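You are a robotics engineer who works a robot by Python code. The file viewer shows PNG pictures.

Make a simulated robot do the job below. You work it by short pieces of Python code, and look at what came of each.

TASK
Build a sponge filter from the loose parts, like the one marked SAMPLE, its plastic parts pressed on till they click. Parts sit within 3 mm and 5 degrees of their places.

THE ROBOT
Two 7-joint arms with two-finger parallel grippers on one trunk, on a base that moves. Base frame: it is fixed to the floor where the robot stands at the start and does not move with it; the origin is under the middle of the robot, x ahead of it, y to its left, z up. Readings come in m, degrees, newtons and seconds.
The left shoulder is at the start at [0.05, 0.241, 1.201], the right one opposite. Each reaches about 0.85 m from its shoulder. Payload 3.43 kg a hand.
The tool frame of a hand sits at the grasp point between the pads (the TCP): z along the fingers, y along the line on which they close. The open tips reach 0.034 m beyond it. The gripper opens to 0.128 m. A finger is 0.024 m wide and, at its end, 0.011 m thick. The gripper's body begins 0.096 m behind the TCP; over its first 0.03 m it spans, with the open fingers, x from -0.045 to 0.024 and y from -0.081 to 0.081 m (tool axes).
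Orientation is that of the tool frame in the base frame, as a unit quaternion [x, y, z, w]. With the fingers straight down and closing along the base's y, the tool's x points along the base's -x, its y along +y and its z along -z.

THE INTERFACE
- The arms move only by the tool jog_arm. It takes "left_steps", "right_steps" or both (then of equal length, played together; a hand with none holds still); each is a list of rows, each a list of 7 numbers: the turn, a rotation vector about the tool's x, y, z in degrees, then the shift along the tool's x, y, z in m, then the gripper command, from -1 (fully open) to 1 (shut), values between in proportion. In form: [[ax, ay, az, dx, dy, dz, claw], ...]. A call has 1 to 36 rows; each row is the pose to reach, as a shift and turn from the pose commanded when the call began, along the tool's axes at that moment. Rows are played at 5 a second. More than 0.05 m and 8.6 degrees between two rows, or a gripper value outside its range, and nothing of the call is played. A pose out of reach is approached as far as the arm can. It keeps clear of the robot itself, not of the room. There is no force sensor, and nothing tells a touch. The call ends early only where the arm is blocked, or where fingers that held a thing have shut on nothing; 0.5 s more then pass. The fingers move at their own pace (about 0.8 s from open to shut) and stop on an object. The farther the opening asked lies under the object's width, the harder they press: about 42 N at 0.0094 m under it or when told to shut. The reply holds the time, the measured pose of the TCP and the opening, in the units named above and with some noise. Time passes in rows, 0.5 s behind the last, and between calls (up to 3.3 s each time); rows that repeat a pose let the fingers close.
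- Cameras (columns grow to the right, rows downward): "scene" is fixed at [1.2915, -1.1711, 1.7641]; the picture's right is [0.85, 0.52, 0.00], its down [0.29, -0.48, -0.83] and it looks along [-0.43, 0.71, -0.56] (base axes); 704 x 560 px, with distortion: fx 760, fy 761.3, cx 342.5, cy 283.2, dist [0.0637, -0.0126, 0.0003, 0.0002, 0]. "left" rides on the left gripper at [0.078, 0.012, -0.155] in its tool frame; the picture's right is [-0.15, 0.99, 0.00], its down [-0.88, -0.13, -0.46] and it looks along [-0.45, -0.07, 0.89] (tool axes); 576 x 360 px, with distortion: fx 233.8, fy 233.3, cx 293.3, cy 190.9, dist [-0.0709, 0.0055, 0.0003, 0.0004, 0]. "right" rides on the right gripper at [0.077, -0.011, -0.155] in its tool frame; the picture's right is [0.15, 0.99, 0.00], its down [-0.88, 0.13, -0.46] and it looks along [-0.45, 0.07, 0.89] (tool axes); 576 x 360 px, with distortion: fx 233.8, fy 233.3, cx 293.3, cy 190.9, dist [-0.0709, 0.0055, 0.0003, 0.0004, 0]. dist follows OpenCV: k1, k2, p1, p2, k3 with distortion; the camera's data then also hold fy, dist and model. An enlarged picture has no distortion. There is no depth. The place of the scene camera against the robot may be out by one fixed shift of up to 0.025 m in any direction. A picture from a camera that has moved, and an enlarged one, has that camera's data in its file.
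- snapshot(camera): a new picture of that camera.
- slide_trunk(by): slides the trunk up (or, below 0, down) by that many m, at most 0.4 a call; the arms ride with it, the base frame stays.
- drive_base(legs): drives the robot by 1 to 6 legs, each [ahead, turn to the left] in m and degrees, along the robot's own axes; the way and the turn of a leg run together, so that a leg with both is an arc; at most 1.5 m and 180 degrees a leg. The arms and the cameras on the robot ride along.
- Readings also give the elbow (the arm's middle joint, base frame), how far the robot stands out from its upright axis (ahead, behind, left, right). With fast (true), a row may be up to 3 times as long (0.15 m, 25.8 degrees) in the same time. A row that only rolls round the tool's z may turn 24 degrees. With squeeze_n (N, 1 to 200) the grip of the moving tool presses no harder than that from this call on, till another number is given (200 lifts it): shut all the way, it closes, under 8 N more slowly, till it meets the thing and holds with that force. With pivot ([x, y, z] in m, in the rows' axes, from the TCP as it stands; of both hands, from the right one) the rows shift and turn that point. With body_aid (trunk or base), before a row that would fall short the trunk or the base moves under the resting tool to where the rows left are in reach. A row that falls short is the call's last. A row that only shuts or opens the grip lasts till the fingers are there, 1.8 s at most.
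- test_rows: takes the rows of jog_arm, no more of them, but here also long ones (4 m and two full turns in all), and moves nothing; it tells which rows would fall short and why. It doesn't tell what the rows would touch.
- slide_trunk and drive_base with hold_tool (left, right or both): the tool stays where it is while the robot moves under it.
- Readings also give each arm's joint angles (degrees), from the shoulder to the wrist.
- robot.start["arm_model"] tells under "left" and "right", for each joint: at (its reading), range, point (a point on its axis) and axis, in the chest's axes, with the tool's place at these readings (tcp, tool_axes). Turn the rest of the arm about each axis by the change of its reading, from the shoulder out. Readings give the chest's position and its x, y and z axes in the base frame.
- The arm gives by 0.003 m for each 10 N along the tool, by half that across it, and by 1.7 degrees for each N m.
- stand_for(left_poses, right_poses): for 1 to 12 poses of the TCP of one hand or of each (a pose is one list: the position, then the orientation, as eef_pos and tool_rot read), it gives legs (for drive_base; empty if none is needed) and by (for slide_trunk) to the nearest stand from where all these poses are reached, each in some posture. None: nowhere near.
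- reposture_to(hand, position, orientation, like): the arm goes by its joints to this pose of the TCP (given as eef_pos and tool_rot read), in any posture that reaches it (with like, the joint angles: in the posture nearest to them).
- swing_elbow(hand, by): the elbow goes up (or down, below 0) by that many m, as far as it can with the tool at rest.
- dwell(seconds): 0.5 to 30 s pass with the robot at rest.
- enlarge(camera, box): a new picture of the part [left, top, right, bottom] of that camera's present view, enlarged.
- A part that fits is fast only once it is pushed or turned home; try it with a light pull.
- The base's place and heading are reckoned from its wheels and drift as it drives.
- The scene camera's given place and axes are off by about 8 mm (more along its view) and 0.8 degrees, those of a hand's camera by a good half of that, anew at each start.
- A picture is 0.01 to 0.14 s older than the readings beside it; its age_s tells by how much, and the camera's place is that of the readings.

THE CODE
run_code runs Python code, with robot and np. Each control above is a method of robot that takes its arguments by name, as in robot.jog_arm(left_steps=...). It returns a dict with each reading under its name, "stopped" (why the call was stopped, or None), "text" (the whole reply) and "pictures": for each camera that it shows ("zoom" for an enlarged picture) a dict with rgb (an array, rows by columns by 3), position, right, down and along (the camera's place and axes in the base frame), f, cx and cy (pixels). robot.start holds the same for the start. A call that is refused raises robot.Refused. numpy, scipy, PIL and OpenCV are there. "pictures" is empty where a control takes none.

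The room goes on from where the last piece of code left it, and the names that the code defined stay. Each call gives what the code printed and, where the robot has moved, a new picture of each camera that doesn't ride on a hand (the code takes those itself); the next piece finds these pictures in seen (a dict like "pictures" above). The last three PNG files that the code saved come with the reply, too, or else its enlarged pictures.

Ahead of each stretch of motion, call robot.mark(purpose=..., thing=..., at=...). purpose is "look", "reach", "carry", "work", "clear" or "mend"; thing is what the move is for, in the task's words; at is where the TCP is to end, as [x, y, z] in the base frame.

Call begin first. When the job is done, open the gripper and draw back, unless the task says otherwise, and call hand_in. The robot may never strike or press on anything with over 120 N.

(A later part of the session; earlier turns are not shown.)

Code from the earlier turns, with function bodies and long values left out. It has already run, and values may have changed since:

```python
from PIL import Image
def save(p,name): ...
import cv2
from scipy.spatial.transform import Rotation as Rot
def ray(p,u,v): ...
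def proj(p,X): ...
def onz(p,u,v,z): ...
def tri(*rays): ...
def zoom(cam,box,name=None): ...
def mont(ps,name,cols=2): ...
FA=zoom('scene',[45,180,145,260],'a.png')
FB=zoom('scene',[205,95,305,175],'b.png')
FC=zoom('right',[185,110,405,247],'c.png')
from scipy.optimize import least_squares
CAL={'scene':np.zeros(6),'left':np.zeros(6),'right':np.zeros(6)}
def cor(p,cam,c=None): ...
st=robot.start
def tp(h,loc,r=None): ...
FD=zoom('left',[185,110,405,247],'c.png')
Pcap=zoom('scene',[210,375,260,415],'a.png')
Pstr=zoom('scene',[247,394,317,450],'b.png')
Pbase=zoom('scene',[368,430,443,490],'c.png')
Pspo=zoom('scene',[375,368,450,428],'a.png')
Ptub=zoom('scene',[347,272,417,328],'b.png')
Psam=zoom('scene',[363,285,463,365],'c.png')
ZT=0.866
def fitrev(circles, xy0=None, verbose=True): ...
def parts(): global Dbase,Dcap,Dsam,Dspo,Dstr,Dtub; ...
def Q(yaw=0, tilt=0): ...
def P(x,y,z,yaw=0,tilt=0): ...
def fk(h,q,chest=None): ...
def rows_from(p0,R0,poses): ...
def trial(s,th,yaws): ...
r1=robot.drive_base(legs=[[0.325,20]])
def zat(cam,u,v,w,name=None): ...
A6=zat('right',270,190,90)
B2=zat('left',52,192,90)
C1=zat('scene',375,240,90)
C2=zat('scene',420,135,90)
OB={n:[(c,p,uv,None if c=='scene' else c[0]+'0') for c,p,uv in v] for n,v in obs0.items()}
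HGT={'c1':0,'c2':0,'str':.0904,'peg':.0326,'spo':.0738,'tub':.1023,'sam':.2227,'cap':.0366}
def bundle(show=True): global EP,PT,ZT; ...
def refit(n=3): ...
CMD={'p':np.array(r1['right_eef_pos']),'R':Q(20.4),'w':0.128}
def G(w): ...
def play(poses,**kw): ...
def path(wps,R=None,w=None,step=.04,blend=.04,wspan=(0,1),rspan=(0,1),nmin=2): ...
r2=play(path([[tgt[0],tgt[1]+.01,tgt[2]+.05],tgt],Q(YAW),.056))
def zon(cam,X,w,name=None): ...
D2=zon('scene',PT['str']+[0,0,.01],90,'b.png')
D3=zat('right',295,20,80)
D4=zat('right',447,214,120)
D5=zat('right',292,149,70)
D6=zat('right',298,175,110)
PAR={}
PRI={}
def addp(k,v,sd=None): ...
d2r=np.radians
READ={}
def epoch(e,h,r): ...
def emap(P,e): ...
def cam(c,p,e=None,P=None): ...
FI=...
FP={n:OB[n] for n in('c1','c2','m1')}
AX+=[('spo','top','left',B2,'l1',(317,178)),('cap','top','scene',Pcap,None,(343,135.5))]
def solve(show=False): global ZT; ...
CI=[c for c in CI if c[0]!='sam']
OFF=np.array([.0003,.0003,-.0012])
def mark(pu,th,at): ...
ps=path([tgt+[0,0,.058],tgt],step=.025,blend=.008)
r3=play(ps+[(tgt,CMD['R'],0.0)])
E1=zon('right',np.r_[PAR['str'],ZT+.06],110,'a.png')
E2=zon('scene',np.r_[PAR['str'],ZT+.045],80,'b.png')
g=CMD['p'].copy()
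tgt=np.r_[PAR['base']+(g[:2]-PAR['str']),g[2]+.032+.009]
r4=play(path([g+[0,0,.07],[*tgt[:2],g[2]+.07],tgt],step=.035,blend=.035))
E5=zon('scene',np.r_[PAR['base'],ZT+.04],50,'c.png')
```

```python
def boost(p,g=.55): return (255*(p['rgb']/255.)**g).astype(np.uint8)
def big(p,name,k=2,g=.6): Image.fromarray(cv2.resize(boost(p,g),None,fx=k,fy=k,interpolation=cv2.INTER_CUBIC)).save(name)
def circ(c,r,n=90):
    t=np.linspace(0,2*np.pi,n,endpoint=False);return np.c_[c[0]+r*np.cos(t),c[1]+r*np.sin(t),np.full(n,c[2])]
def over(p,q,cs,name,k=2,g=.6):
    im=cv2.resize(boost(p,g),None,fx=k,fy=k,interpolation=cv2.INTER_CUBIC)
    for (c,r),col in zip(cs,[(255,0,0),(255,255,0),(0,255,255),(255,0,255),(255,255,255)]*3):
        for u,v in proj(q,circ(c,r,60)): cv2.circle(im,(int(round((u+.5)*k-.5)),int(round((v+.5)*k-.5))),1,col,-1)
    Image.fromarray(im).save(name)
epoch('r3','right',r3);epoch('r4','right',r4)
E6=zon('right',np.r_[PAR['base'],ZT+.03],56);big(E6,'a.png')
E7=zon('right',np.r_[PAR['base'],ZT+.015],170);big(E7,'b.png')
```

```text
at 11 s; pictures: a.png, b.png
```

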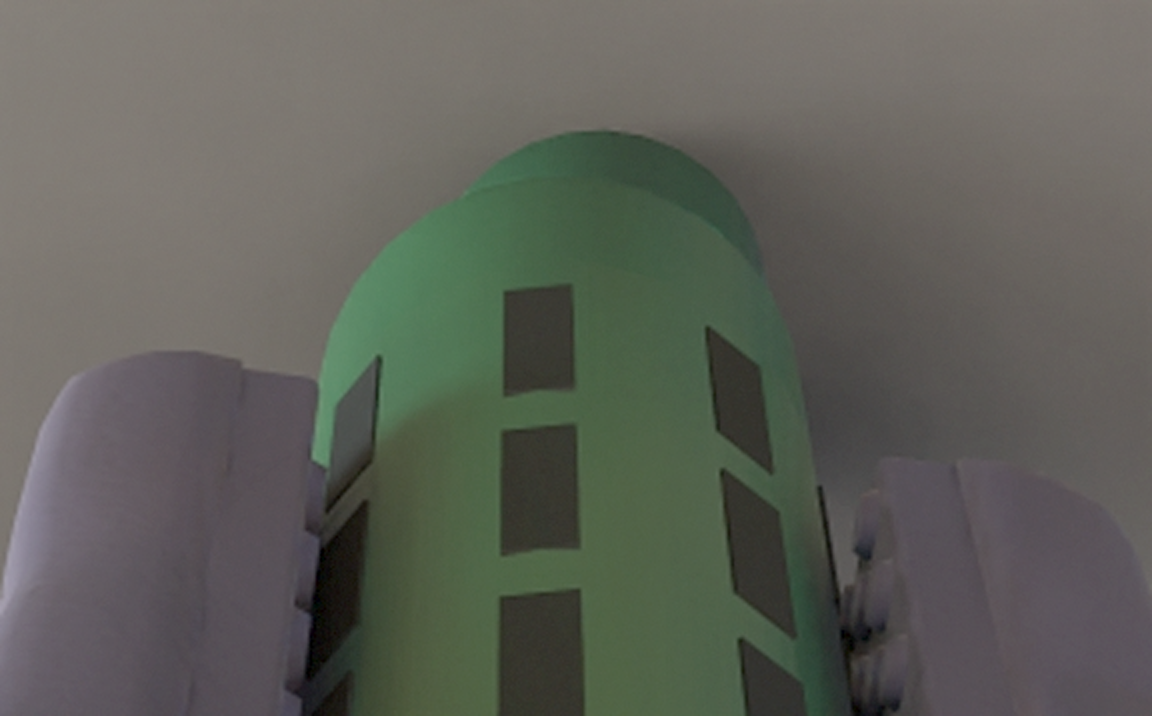

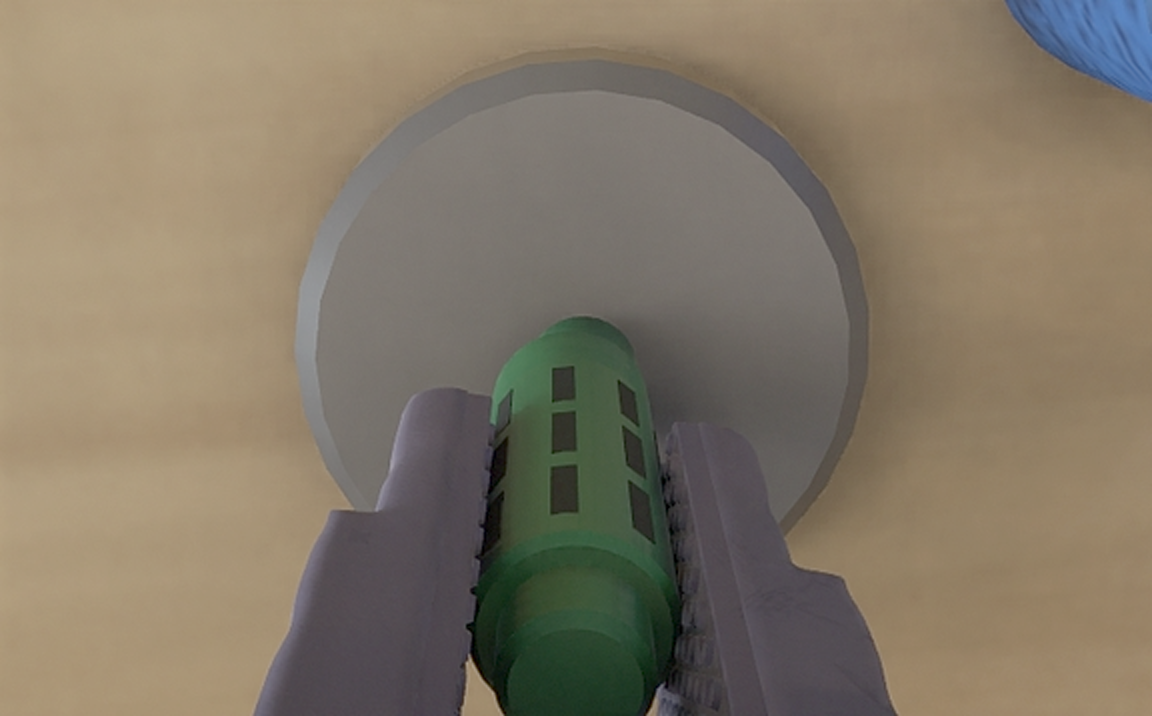

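```python
def h2(pts): return [((u+.5)/2-.5,(v+.5)/2-.5) for u,v in pts]
def fitc(views,r,c0):
    def res(c): return [np.linalg.norm(onz(q,*uv,c[2])[:2]-c[:2])-r for q,pts in views for uv in pts]
    s=least_squares(res,np.array(c0,float),x_scale=.001);print(s.x.round(4),'rms mm',(1e3*np.sqrt(np.mean(s.fun**2))).round(2));return s.x
pegpts=h2([(470,189),(520,151),(598,130),(670,148),(725,191),(752,236)])
CI+=[('base','rp','t2','right',E6,'r4',pegpts),('base','r2','t2','right',E7,'r4',h2([(594,90),(460,124),(365,204),(320,302),(316,360),(335,452),(720,125),(815,222),(848,320),(838,420)])),
('base','rp','t2','scene',E5,None,[(263,405),(290,454),(345,472),(400,456),(426,413)])]
FI+=[('scene',E2,'r3',-1,1,(455,353)),('scene',E2,'r3',-1,-1,(340,406)),('scene',E5,'r4',-1,1,(519,110)),('scene',E5,'r4',-1,-1,(344,201))]
CI+=[('str','rt','top','right',E1,'r3',[(242,262),(293,219),(345,262),(293,308)])]
solve()
qs=cam('scene',E5);qh=cam('right',E6,'r4')
cp=fitc([(qs,[(263,405),(290,454),(345,472),(400,456),(426,413)]),(qh,pegpts)],.0089,np.r_[PAR['base'],ZT+.02])
cs=fitc([(qs,[(231,288),(250,333),(290,363),(340,373),(390,366),(428,340),(447,300)]),(qh,h2([(330,335),(380,252),(450,202),(560,177),(660,197),(730,243),(770,295)]))],.012,np.r_[PAR['base'],ZT+.04])
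print('offset',(cs-cp)*1e3)
```

```text
scene [-6.  -3.2  3.4] [ 1.06  0.72 -0.51]
left [5.1 3.3 1.5] [ 0.27 -0.6   0.03]
right [-0.3  0.2 -3.7] [-0.03 -0.31  0.28]
drift [-0.0001 -0.0041  0.0048] +- [1.  1.5 2.3] | ZT [0.8709] +- [0.6] | fing [0.0116 0.0009 0.0341] +- [0.1 0.1 0.5] | r0 [ 0.3  0.3 -0.1] [-0.01 -0.01  0.  ]
l0 [-0.3 -0.3  0.2] [-0.01 -0.   -0.03]
r1 [ 0.2  0.1 -0.1] [0.2  0.   0.03]
l1 [-0.1  0.4 -0.4] [-0.07  0.04 -0.01]
r2 [-0.4  0.8 -0.3] [-0.06  0.04  0.  ]
c1 [ 0.5172 -0.4834  0.8708] +- [1.2 1.  1. ] | c2 [0.6246 0.0791 0.8702] +- [0.7 0.8 0.9] | m1 [ 0.4998 -0.503   0.8614] +- [1.2 1.  1.2] | cap [ 0.6197 -0.3999] +- [0.5 0.4] | cap.R [0.02] +- [0.1] | cap.top [0.0358] +- [0.3] | str [ 0.7482 -0.4405] +- [0.4 0.4] | str.R [0.012] +- [0.1] | str.top [0.0877] +- [0.3] | base [ 0.9383 -0.3786] +- [0.4 0.4] | base.R [0.048] +- [0.2] | base.top [0.0318] +- [0.3] | spo [ 0.8958 -0.2707] +- [0.4 0.4] | spo.R [0.0289] +- [0.1] | spo.top [0.0721] +- [0.2] | tub [ 0.7202 -0.0577] +- [0.4 0.4] | tub.R [0.0104] +- [0.1] | tub.top [0.1001] +- [0.2] | sam [ 0.8135 -0.0992] +- [0.4 0.5] | sam.top [0.2187] +- [0.4] | cap.t1 [0.0129] +- [0.2] | cap.t2 [0.0208] +- [0.4] | cap.r2 [0.013] +- [0.3] | cap.rt [0.0065] +- [0.1] | str.sh [0.0744] +- [0.3] | str.rt [0.0069] +- [0.1] | base.t1 [0.0156] +- [0.3] | base.t2 [0.0201] +- [0.3] | base.r2 [0.0439] +- [0.1] | base.rp [0.0089] +- [0.1] | r3 [ 0.1 -0.5  0.3] [-0.02  0.03 -0.01]
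r4 [ 0.2 -0.7  0.4] [-0.1   0.1   0.04]

rms 0.7457216875485669 [('r1', array([ 0.3,  0.1, -0.1,  2. ,  0. ,  0.3])), ('firightr0', array([0.6, 2.5])), ('firightr2', array([ 2.6, -1.3])), ('firightr2', array([ 1., -2.])), ('fiscener4', array([-3. ,  0.8])), ('fiscener4', array([-3., -0.])), ('baset1scene', array([-1.3,  2.1,  3. , -0.6, -1.3, -1.8, -0.8, -0.4])), ('baset2scene', array([ 1. ,  1.4,  1.9,  0.3, -1.8, -0.6,  0.2,  0.1])), ('baset2right', array([ 0.1, -1.9, -1.4, -0.4, -0.6,  0.5,  0.7,  0. ,  0.5,  0.1]))]
[ 0.9384 -0.3785  0.891 ] rms mm 0.13
[ 0.9375 -0.3804  0.9106] rms mm 0.18
offset [-0.86508284 -1.96244314 19.60050396]
at 11 s; pictures: none, as the robot has not moved
```

```python
tgt=CMD['p']+[.00087,.00196,-.0055]
mark('carry','green strainer core',tgt)
r5=play([(CMD['p']+[.0007,.0016,-.0025],CMD['R'],0),(tgt,CMD['R'],0)]);epoch('r5','right',r5)
F1=zon('right',np.r_[PAR['base'],ZT+.03],56);big(F1,'a.png')
F2=zon('scene',np.r_[PAR['base'],ZT+.04],50);big(F2,'b.png')
```

```text
t 11.5 cmd [ 0.9393 -0.3772  0.9735] read-cmd mm [ 0.2 -3.1 -1.7] rot [-0.02 -0.11  0.29] w 0.0224 stopped None q [55.0, 72.0, -37.8, 64.4, -107.6, 101.8, -149.0] chest [0.3204, 0.056, 1.2014]
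at 11 s; pictures: scene, a.png, b.png
```

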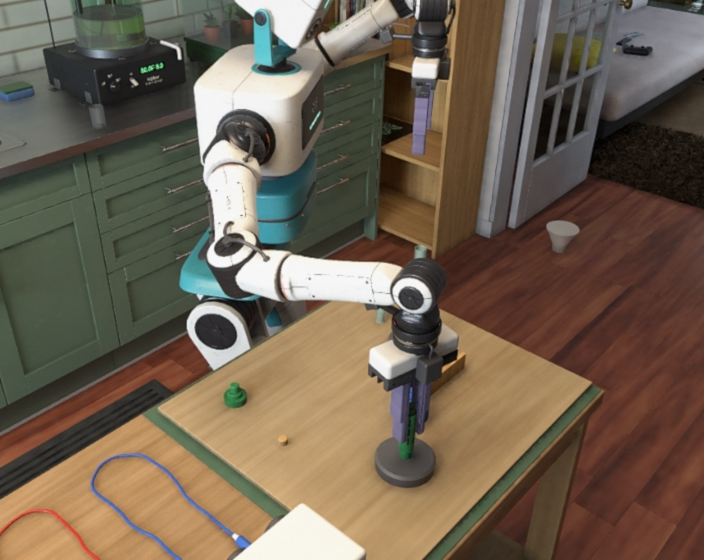

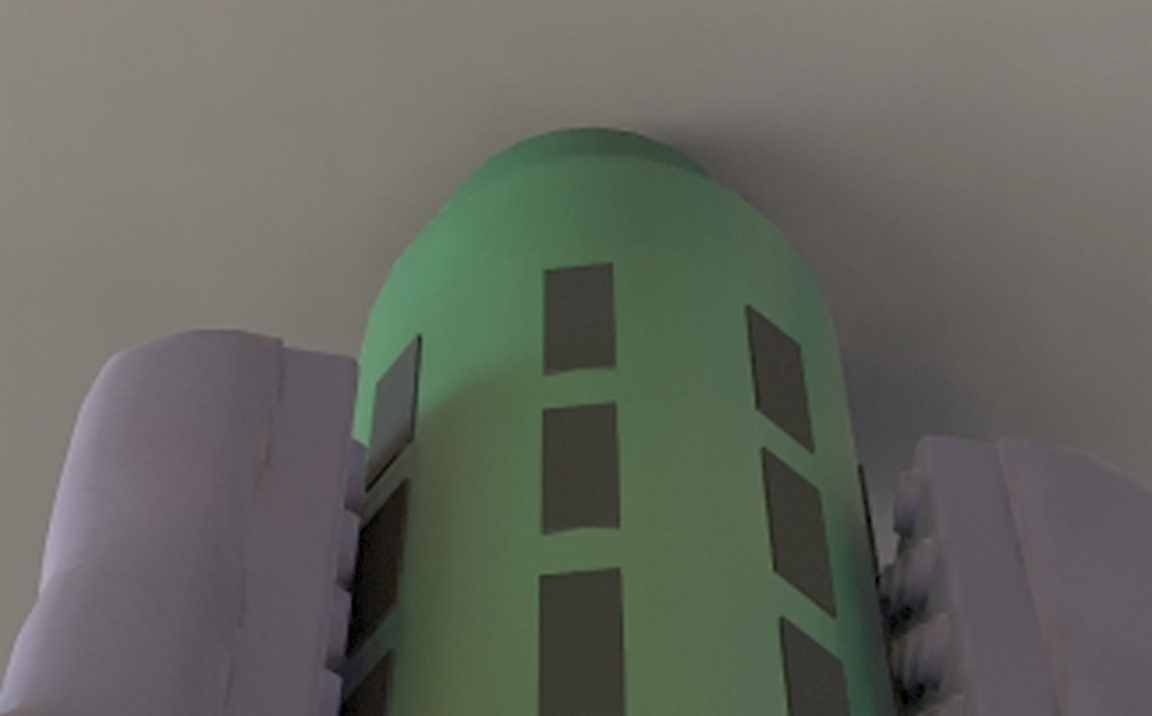

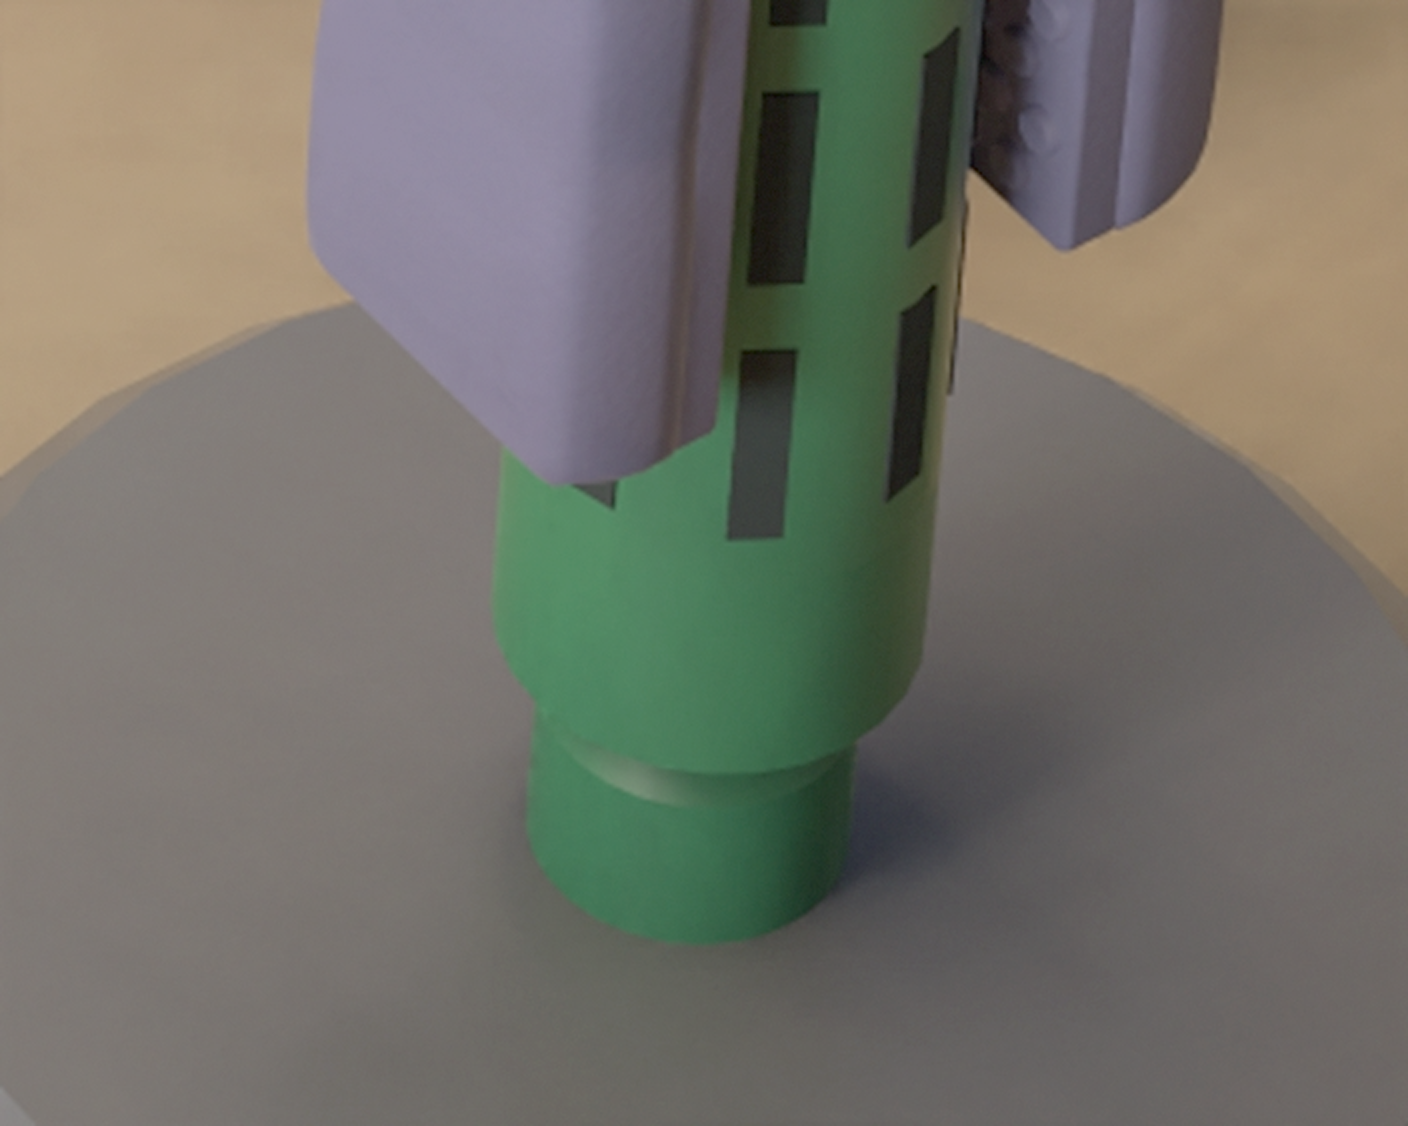

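```python
qs=cam('scene',F2);qh=cam('right',F1,'r5')
cp=fitc([(qs,h2([(526,812),(580,908),(692,944),(800,912),(852,828)])),(qh,h2([(452,198),(505,151),(590,127),(660,143),(712,178)]))],.0089,np.r_[PAR['base'],ZT+.02])
cs=fitc([(qs,h2([(493,620),(530,695),(610,753),(710,773),(810,758),(885,718),(922,658)])),(qh,h2([(371,313),(421,230),(491,180),(601,155),(701,175),(771,221),(811,273)]))],.012,np.r_[PAR['base'],ZT+.04])
print('offset',(cs-cp)*1e3)
```

```text
[ 0.9382 -0.3781  0.8906] rms mm 0.12
[ 0.9382 -0.3777  0.9064] rms mm 0.09
offset [8.38188512e-03 4.62826391e-01 1.58341949e+01]
at 11 s; pictures: none, as the robot has not moved
```

```python
p0=CMD['p'].copy();seat=p0-[0,0,.015]
mark('work','green strainer core',seat)
r6=play([(p0-[0,0,d],CMD['R'],0) for d in(.003,.006,.009,.012,.015,.018,.021,.024)]);epoch('r6','right',r6)
F3=zon('right',np.r_[PAR['base'],ZT+.05],130,'a.png')
F4=zon('scene',np.r_[PAR['base'],ZT+.04],50);big(F4,'b.png',1)
F5=zon('scene',np.r_[PAR['base'],ZT+.05],110);big(F5,'c.png',1)
```

```text
t 13.3 cmd [ 0.9393 -0.3772  0.9495] read-cmd mm [ 1.5 -1.   7.4] rot [-0.05 -0.22  0.18] w 0.0224 stopped None q [52.9, 71.8, -38.1, 64.1, -107.1, 99.3, -149.0] chest [0.3188, 0.056, 1.202]
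at 13 s; pictures: scene, a.png, b.png, c.png
```

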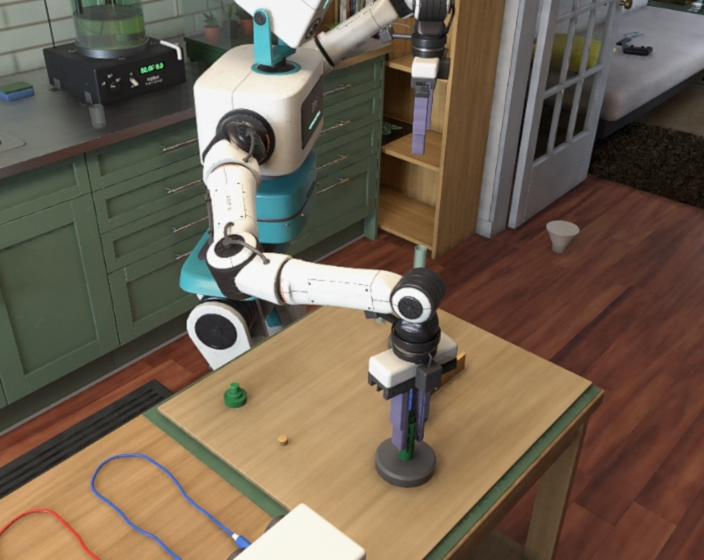

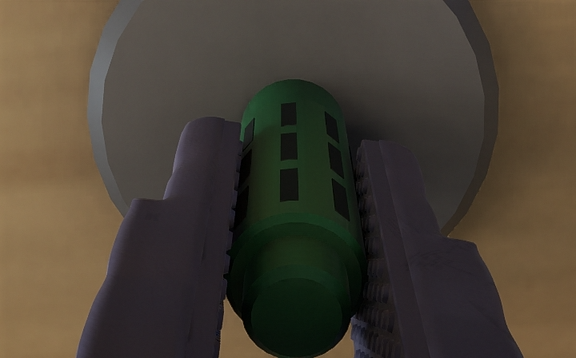

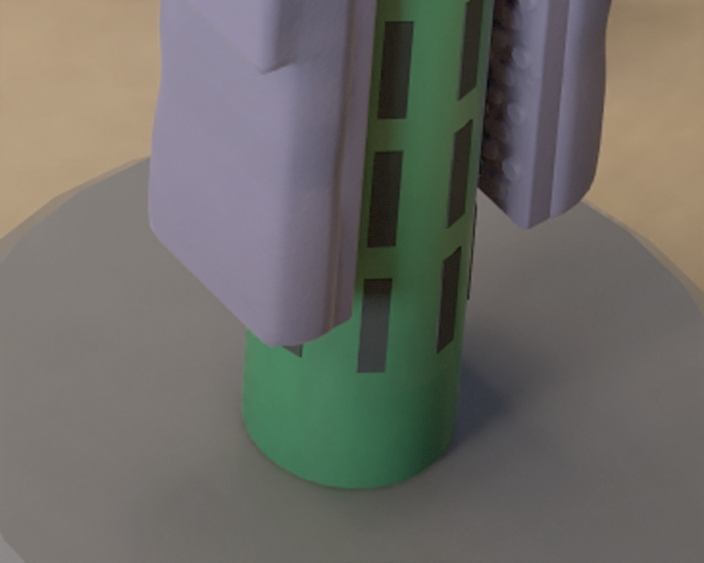

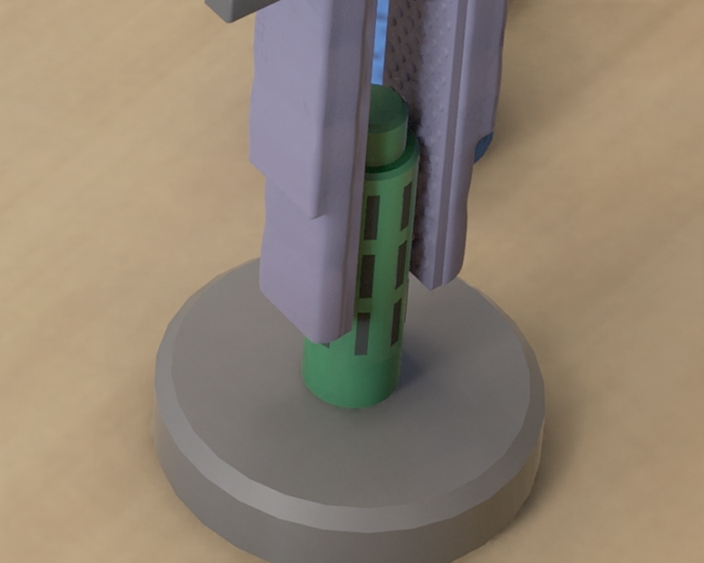

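```python
def fith(q,pts,r,xy,z0):
    # centre with free height and free shift across the view only
    d=np.array(xy)-q['position'][:2];n=np.array([d[1],-d[0]])/np.linalg.norm(d)
    s=least_squares(lambda c:[np.linalg.norm(onz(q,*uv,c[1])[:2]-xy-c[0]*n)-r for uv in pts],[0,z0],x_scale=.001)
    print('side mm',round(s.x[0]*1e3,2),'height mm',round((s.x[1]-ZT)*1e3,2));return s.x
fith(cam('scene',F4),[(242,405),(262,451),(300,477),(351,489),(402,481),(440,457),(457,420)],.012,PAR['base'],ZT+.02)
fith(cam('scene',E5),[(263,405),(290,454),(345,472),(400,456),(426,413)],.0089,PAR['base'],ZT+.02)
over(F4,cam('scene',F4),[(np.r_[PAR['base'],ZT+.0201],.012),(np.r_[PAR['base'],ZT+.0201],.044)],'a.png')
```

```text
side mm 0.66 height mm 20.71
side mm 0.1 height mm 20.07
at 13 s; pictures: a.png
```

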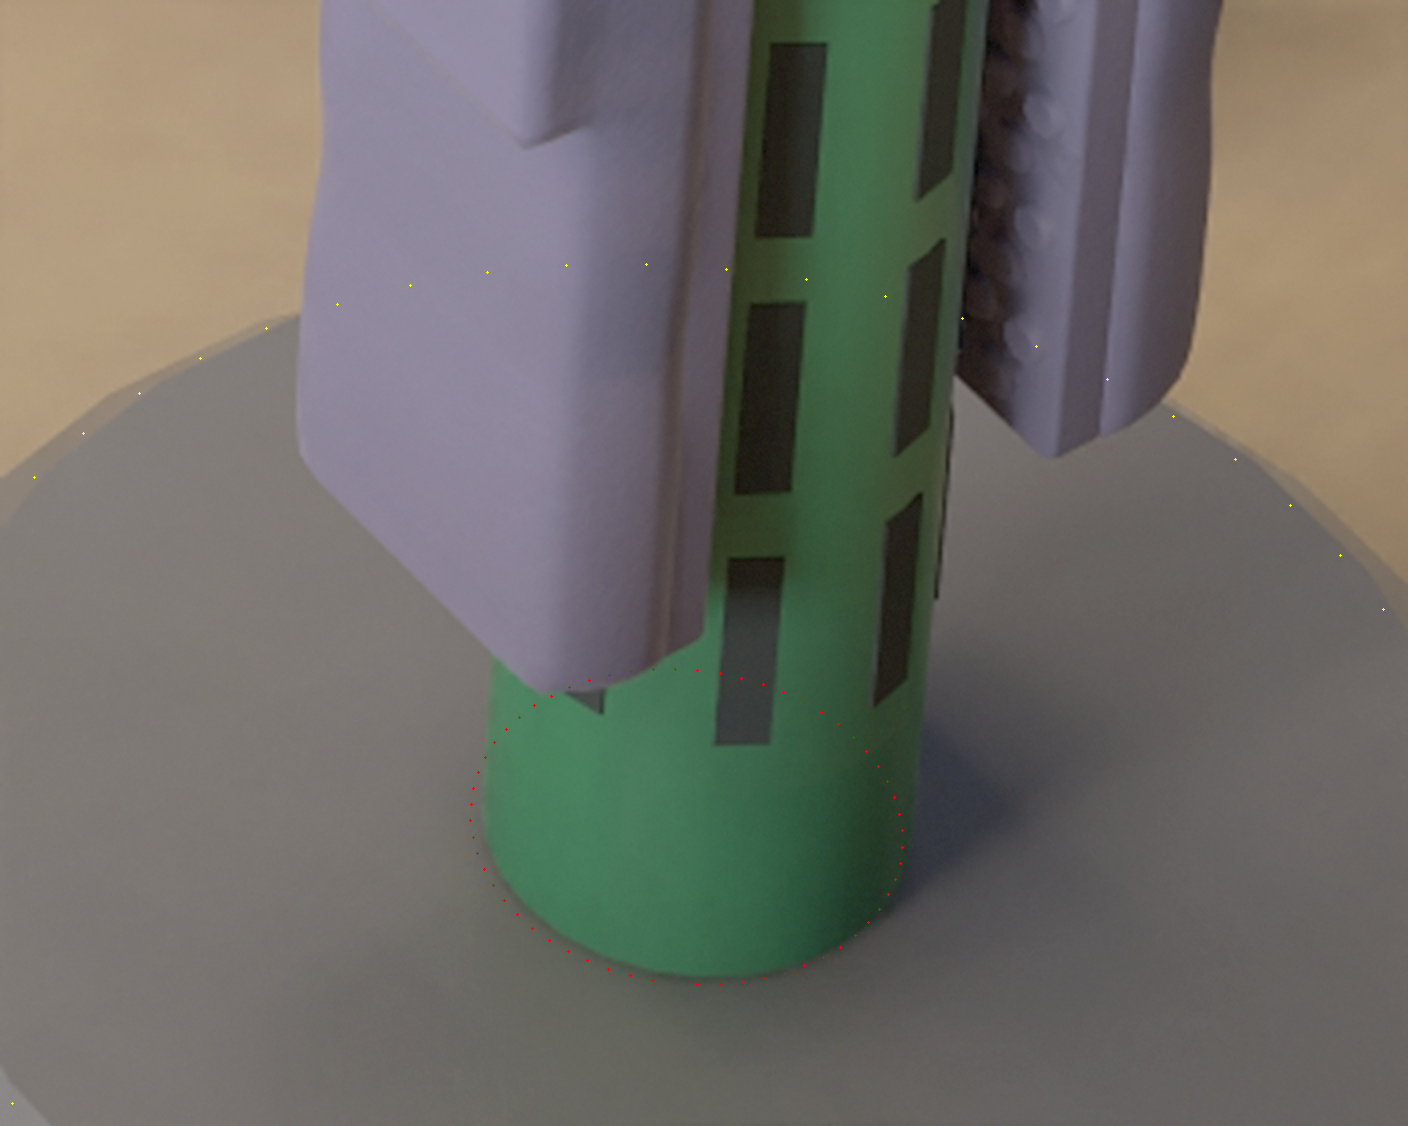

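```python
mark('work','green strainer core',seat+[0,0,.004])
r7=play([(seat+[0,0,d],CMD['R'],0) for d in(-.004,0,.002,.004)]);epoch('r7','right',r7)
F6=zon('scene',np.r_[PAR['base'],ZT+.04],50);big(F6,'b.png',1)
F7=zon('scene',np.r_[PAR['base'],ZT+.05],110);big(F7,'c.png',1)
F8=zoom('scene',[368,430,443,490]);mont([Pbase,F8],'a.png')
```

```text
t 14.4 cmd [ 0.9393 -0.3772  0.9625] read-cmd mm [-0.   0.1 -3.1] rot [-0.02 -0.11  0.4 ] w 0.0224 stopped None q [53.2, 72.0, -38.1, 64.8, -107.0, 99.9, -148.5] chest [0.3225, 0.0556, 1.2028]
at 14 s; pictures: scene, b.png, c.png, a.png
```

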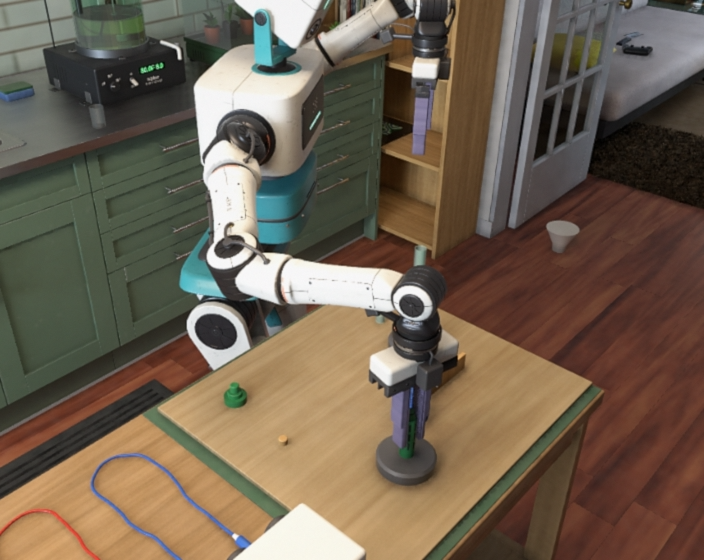

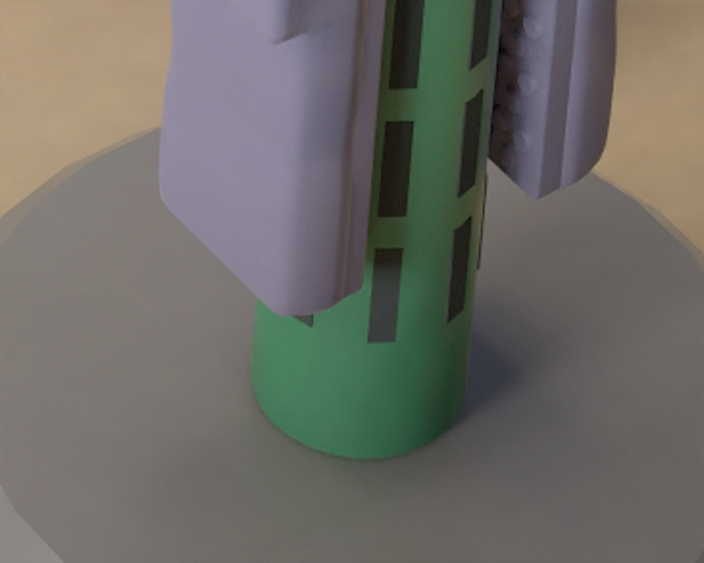

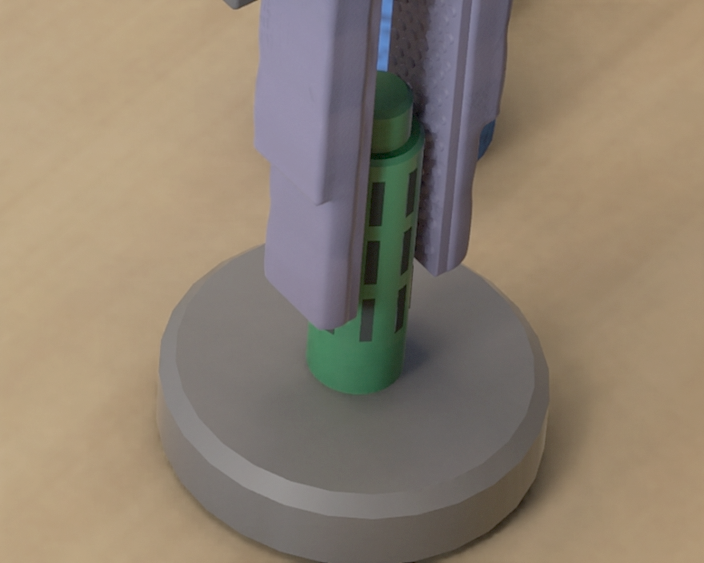

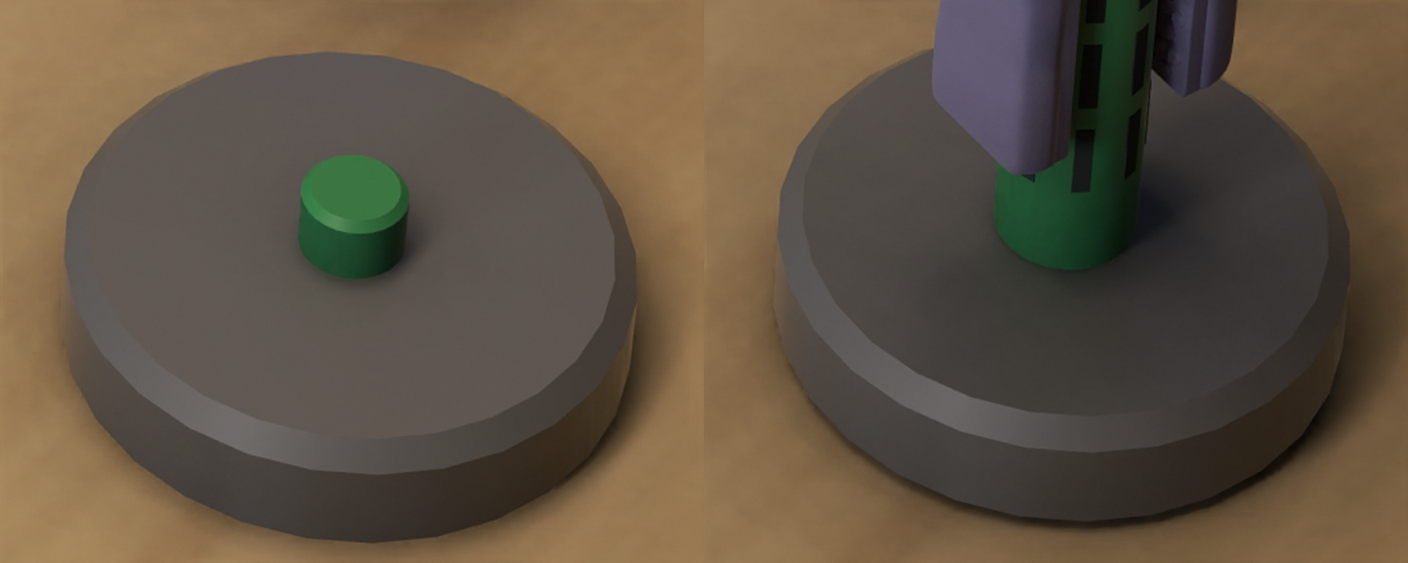

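```python
from scipy.ndimage import map_coordinates,gaussian_filter
def edgepts(p,q,c,r,a0,a1,n=25,rng=10,mode='grad',sig=1.2):
    # edge points near the circle's arc; angles are counted from the side facing the camera
    im=gaussian_filter(p['rgb'].astype(float),(sig,sig,0))
    if mode=='green': ch=[(im[...,1]-im[...,0])/(im.sum(2)+8)]
    elif mode=='blue': ch=[(im[...,2]-im[...,0])/(im.sum(2)+8)]
    else: ch=[im[...,k] for k in range(3)]
    d=q['position'][:2]-c[:2];b=np.arctan2(d[1],d[0]);out=[]
    for a in b+np.radians(np.linspace(a0,a1,n)):
        f=lambda a:proj(q,[c[0]+r*np.cos(a),c[1]+r*np.sin(a),c[2]])[0]
        u=f(a);t=f(a+.01)-u;t/=np.linalg.norm(t);nn=np.array([t[1],-t[0]])
        s=np.arange(-rng,rng+.01,.25);uv=u+s[:,None]*nn
        if uv.min()<1 or uv[:,0].max()>im.shape[1]-2 or uv[:,1].max()>im.shape[0]-2: continue
        gq=sum(np.gradient(map_coordinates(k,[uv[:,1],uv[:,0]],order=1))**2 for k in ch);gq=gaussian_filter(gq,3)
        out.append(tuple(uv[np.argmax(gq)]))
    return out
def dots(p,pts,g=.6):
    im=boost(p,g).copy()
    for u,v in pts: cv2.circle(im,(int(round(u)),int(round(v))),1,(255,0,0),-1)
    return im
H1=zon('right',np.r_[PAR['base'],ZT+.01],170)
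qh=cam('right',H1,'r7');qs=cam('scene',F8)
c=np.r_[PAR['base']+[.001,.0015],ZT+.023]
for it in range(2):
    e1=edgepts(F8,qs,c,.012,-80,80,mode='green');e2=edgepts(H1,qh,c,.012,-65,65,mode='green',rng=6)
    c=fitc([(qs,e1),(qh,e2)],.012,c)
e3=edgepts(F8,qs,c,.044,-90,-10,rng=8)+edgepts(F8,qs,c,.044,25,90,rng=8);e4=edgepts(H1,qh,c,.044,-100,100,n=50,rng=4)
cb=fitc([(qs,e3),(qh,e4)],.044,c);print((c-cb)*1e3)
mont([dots(F8,e1+e3),dots(H1,e2+e4)],'a.png')
```

```text
[ 0.9384 -0.3756  0.8937] rms mm 0.08
[ 0.9384 -0.3757  0.8938] rms mm 0.07
[ 0.9384 -0.3755  0.8936] rms mm 0.12
[ 0.04362205 -0.15779481  0.18812141]
at 14 s; pictures: a.png
```

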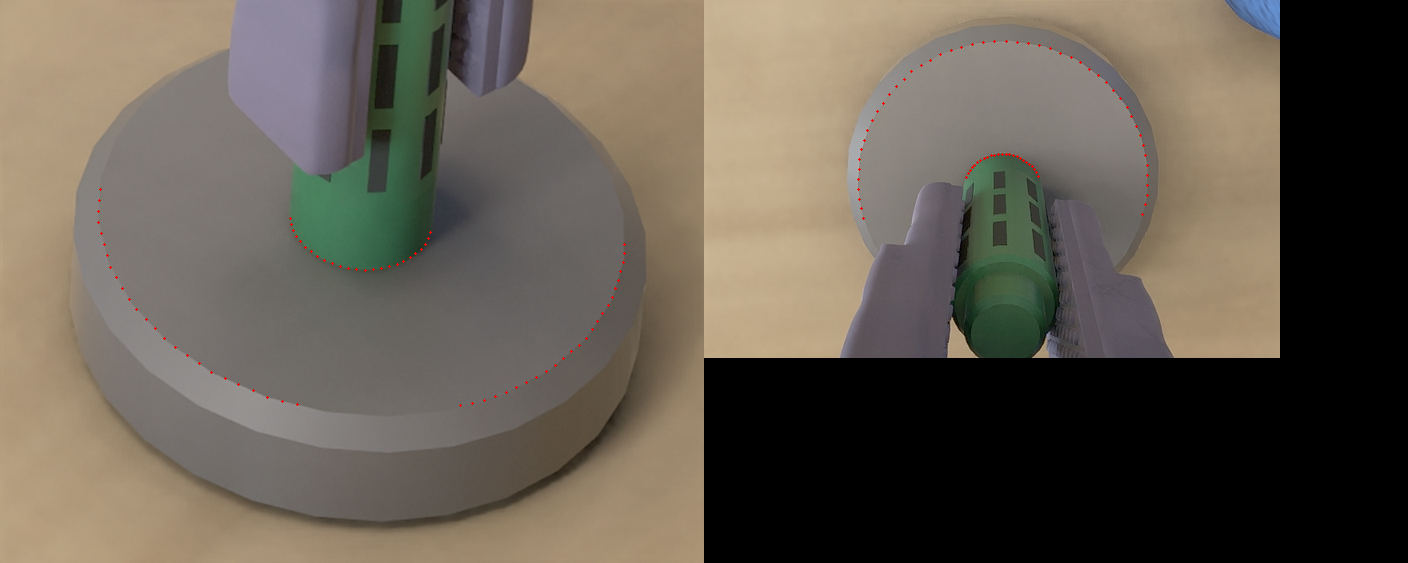

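```python
print('sign end',tri(ray(cam('right',D4,'r2'),404,143),ray(cam('right',A6,'r1'),131,101)),tri(ray(cam('right',D4,'r2'),406,126),ray(cam('right',A6,'r1'),142,85)))
down=seat+[0,0,-.0003]
mark('carry','green strainer core with the base',down)
r=play([(down,CMD['R'],0)])
up=np.r_[down[:2],1.045]
tgt=np.r_[PAR['spo']+[0,.001],ZT+.072+.034+.018]
mark('reach','blue sponge',tgt)
first=[(down,CMD['R'],.05)]
w0=CMD['w'];CMD['w']=.05;ps=path([up,np.r_[tgt[:2],1.045],tgt],w=.088,step=.035,blend=.025,wspan=(0,.7));CMD['w']=w0
r8=play(first+ps);epoch('r8','right',r8)
R8=robot.snapshot(camera='right')['pictures']['right'];save(R8,'r.png')
I1=zon('right',np.r_[PAR['spo'],ZT+.055],170,'a.png');I2=zon('scene',np.r_[PAR['base'],ZT+.07],150,'b.png')
```

```text
sign end (array([ 0.9008615 , -0.22423929,  0.90535441]), [np.float64(0.0005524123948217984), np.float64(0.0005524123948215164)]) (array([ 0.89494923, -0.22347615,  0.90457934]), [np.float64(0.0003298668295687674), np.float64(0.00032986682956909306)])
t 14.9 cmd [ 0.9393 -0.3772  0.9582] read-cmd mm [ 0.4  0.6 -1.4] rot [ 0.06 -0.25  0.4 ] w 0.0224 stopped None q [52.7, 72.2, -38.1, 64.9, -106.7, 99.3, -148.5] chest [0.3225, 0.0557, 1.2029]
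t 17.8 cmd [ 0.8958 -0.2697  0.9949] read-cmd mm [ 2.2 -2.3  0.1] rot [0.14 0.09 0.18] w 0.0876 stopped None q [56.3, 75.2, -43.1, 89.4, -98.4, 103.8, -125.0] chest [0.3208, 0.0564, 1.2003]
at 18 s; pictures: scene, r.png, a.png, b.png
```

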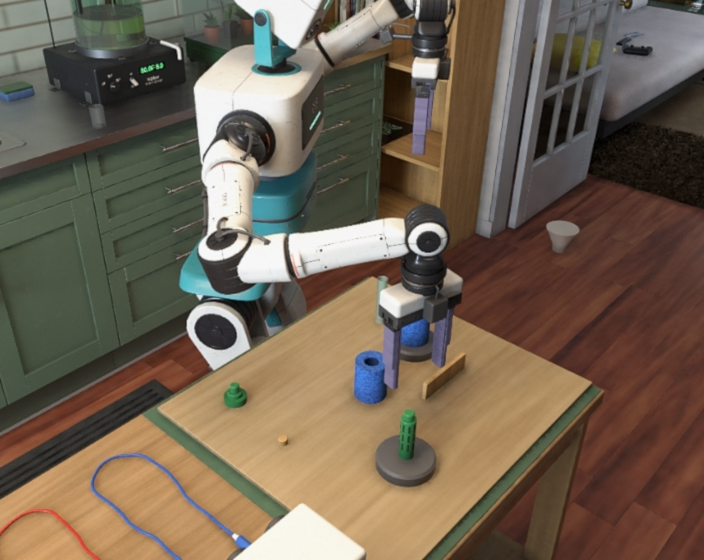

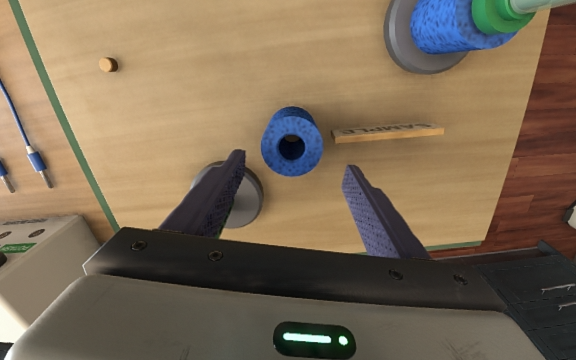

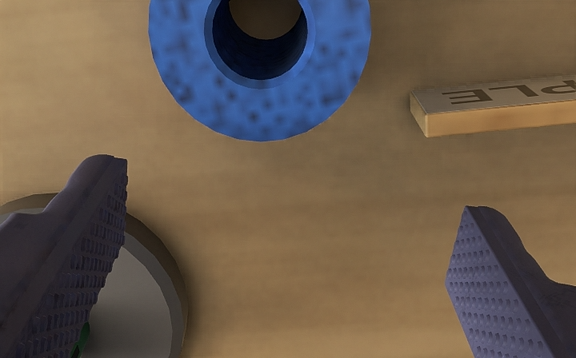

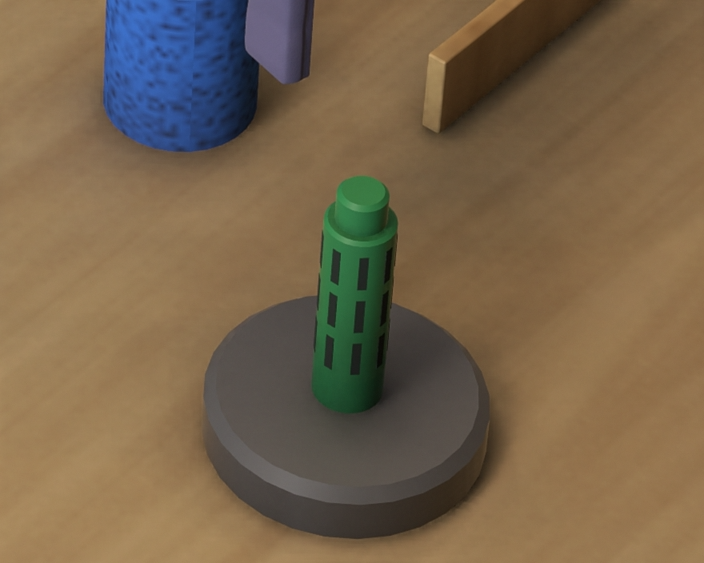

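```python
S9=robot.snapshot(camera='scene')['pictures']['scene'];R9=robot.snapshot(camera='right')['pictures']['right']
print(onz(cam('right',R8,'r8'),291,147,ZT+.072),onz(cam('scene',S9),370,361,ZT+.072),onz(cam('scene',I2),181,103,ZT))
J1=zat('scene',370,377,75,'b.png');J2=zat('right',292,141,140,'c.png');mont([S9,R9],'a.png')
print(np.round([p[0] for p in ps],3))
```

```text
[ 0.88035921 -0.26869939  0.94290305] [ 0.80712657 -0.26091737  0.94290305] [ 0.81066706 -0.26038784  0.87090305]
[[ 0.939 -0.377  0.974]
 [ 0.939 -0.377  0.998]
 [ 0.939 -0.377  1.027]
 [ 0.931 -0.356  1.045]
 [ 0.918 -0.325  1.045]
 [ 0.906 -0.296  1.045]
 [ 0.897 -0.272  1.034]
 [ 0.896 -0.27   1.011]
 [ 0.896 -0.27   0.995]]
at 18 s; pictures: b.png, c.png, a.png
```

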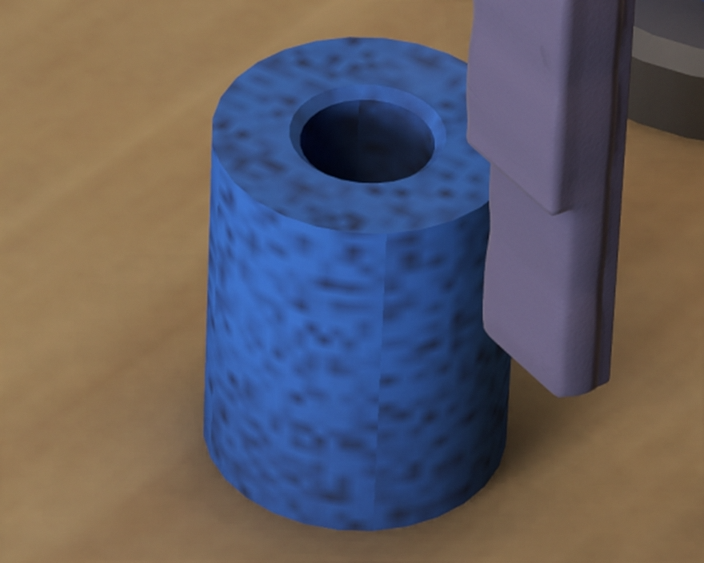

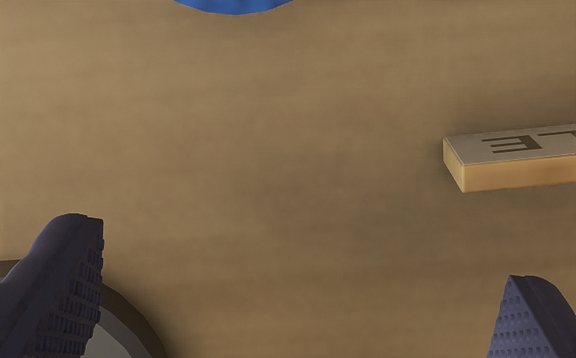

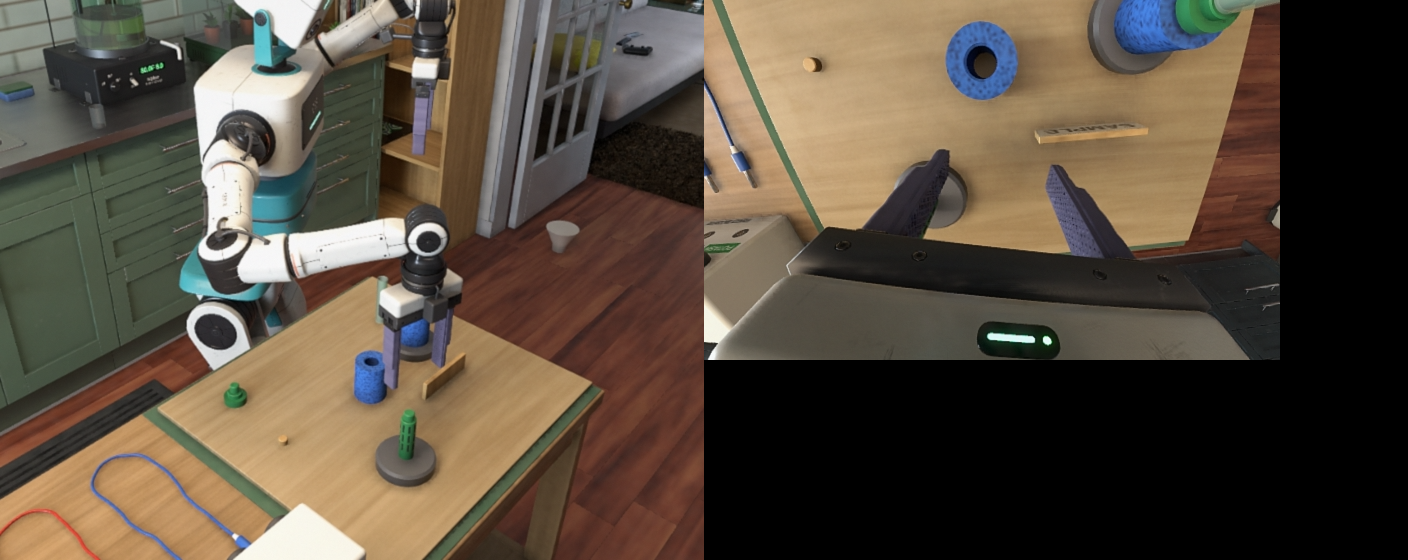

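```python
c=np.array([.807,-.2605,ZT+.072])
J3=zon('right',c,150);J4=zat('scene',370,377,75)
print('picture change',np.abs(J4['rgb'].astype(int)-J1['rgb']).mean())
qh=cam('right',J3,'r8');qs=cam('scene',J4)
for it in range(2):
    e1=edgepts(J4,qs,c,.029,140,270,mode='blue',rng=15);e2=edgepts(J3,qh,c,.029,0,350,n=36,mode='blue',rng=15)
    c=fitc([(qs,e1),(qh,e2)],.029,c)
SP=c.copy()
e5=edgepts(J4,qs,np.r_[c[:2],ZT],.029,-80,80,mode='blue',rng=15);fith(qs,e5,.029,c[:2],ZT);fith(qs,e1,.029,c[:2],ZT+.07)
J5=zoom('scene',[368,400,443,460]);J6=zoom('scene',[368,430,443,490])
def fitxy(q,pts,r,c):
    s=least_squares(lambda x:[np.linalg.norm(onz(q,*uv,c[2])[:2]-x)-r for uv in pts],c[:2],x_scale=.001,loss='soft_l1',f_scale=.0002);print('xy',s.x.round(4),'rms',(1e3*np.sqrt(np.mean(s.fun**2))).round(2));return s.x
def basexy(p,xy):
    q=cam('scene',p)
    for it in range(2):
        e=edgepts(p,q,np.r_[xy,ZT],.048,-75,40,rng=14);xy=fitxy(q,e,.048,np.r_[xy,ZT])
    return xy,e
b0,_=basexy(Pbase,PAR['base']);b1,e=basexy(J6,np.array([.9384,-.376]))
BX=PAR['base']+b1-b0;print(BX)
mont([dots(J4,e1+e5),dots(J3,e2),J5,dots(J6,e)],'a.png')
```

```text
picture change 0.8000161472630389
[ 0.8093 -0.2584  0.9424] rms mm 0.15
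[ 0.8093 -0.2585  0.9423] rms mm 0.36
side mm -0.27 height mm -0.23
side mm -0.3 height mm 71.33
xy [ 0.9382 -0.3783] rms 0.23
xy [ 0.9382 -0.3783] rms 0.23
xy [ 0.9381 -0.3761] rms 0.13
xy [ 0.9381 -0.3761] rms 0.11
[ 0.93818453 -0.37640058]
at 18 s; pictures: a.png
```

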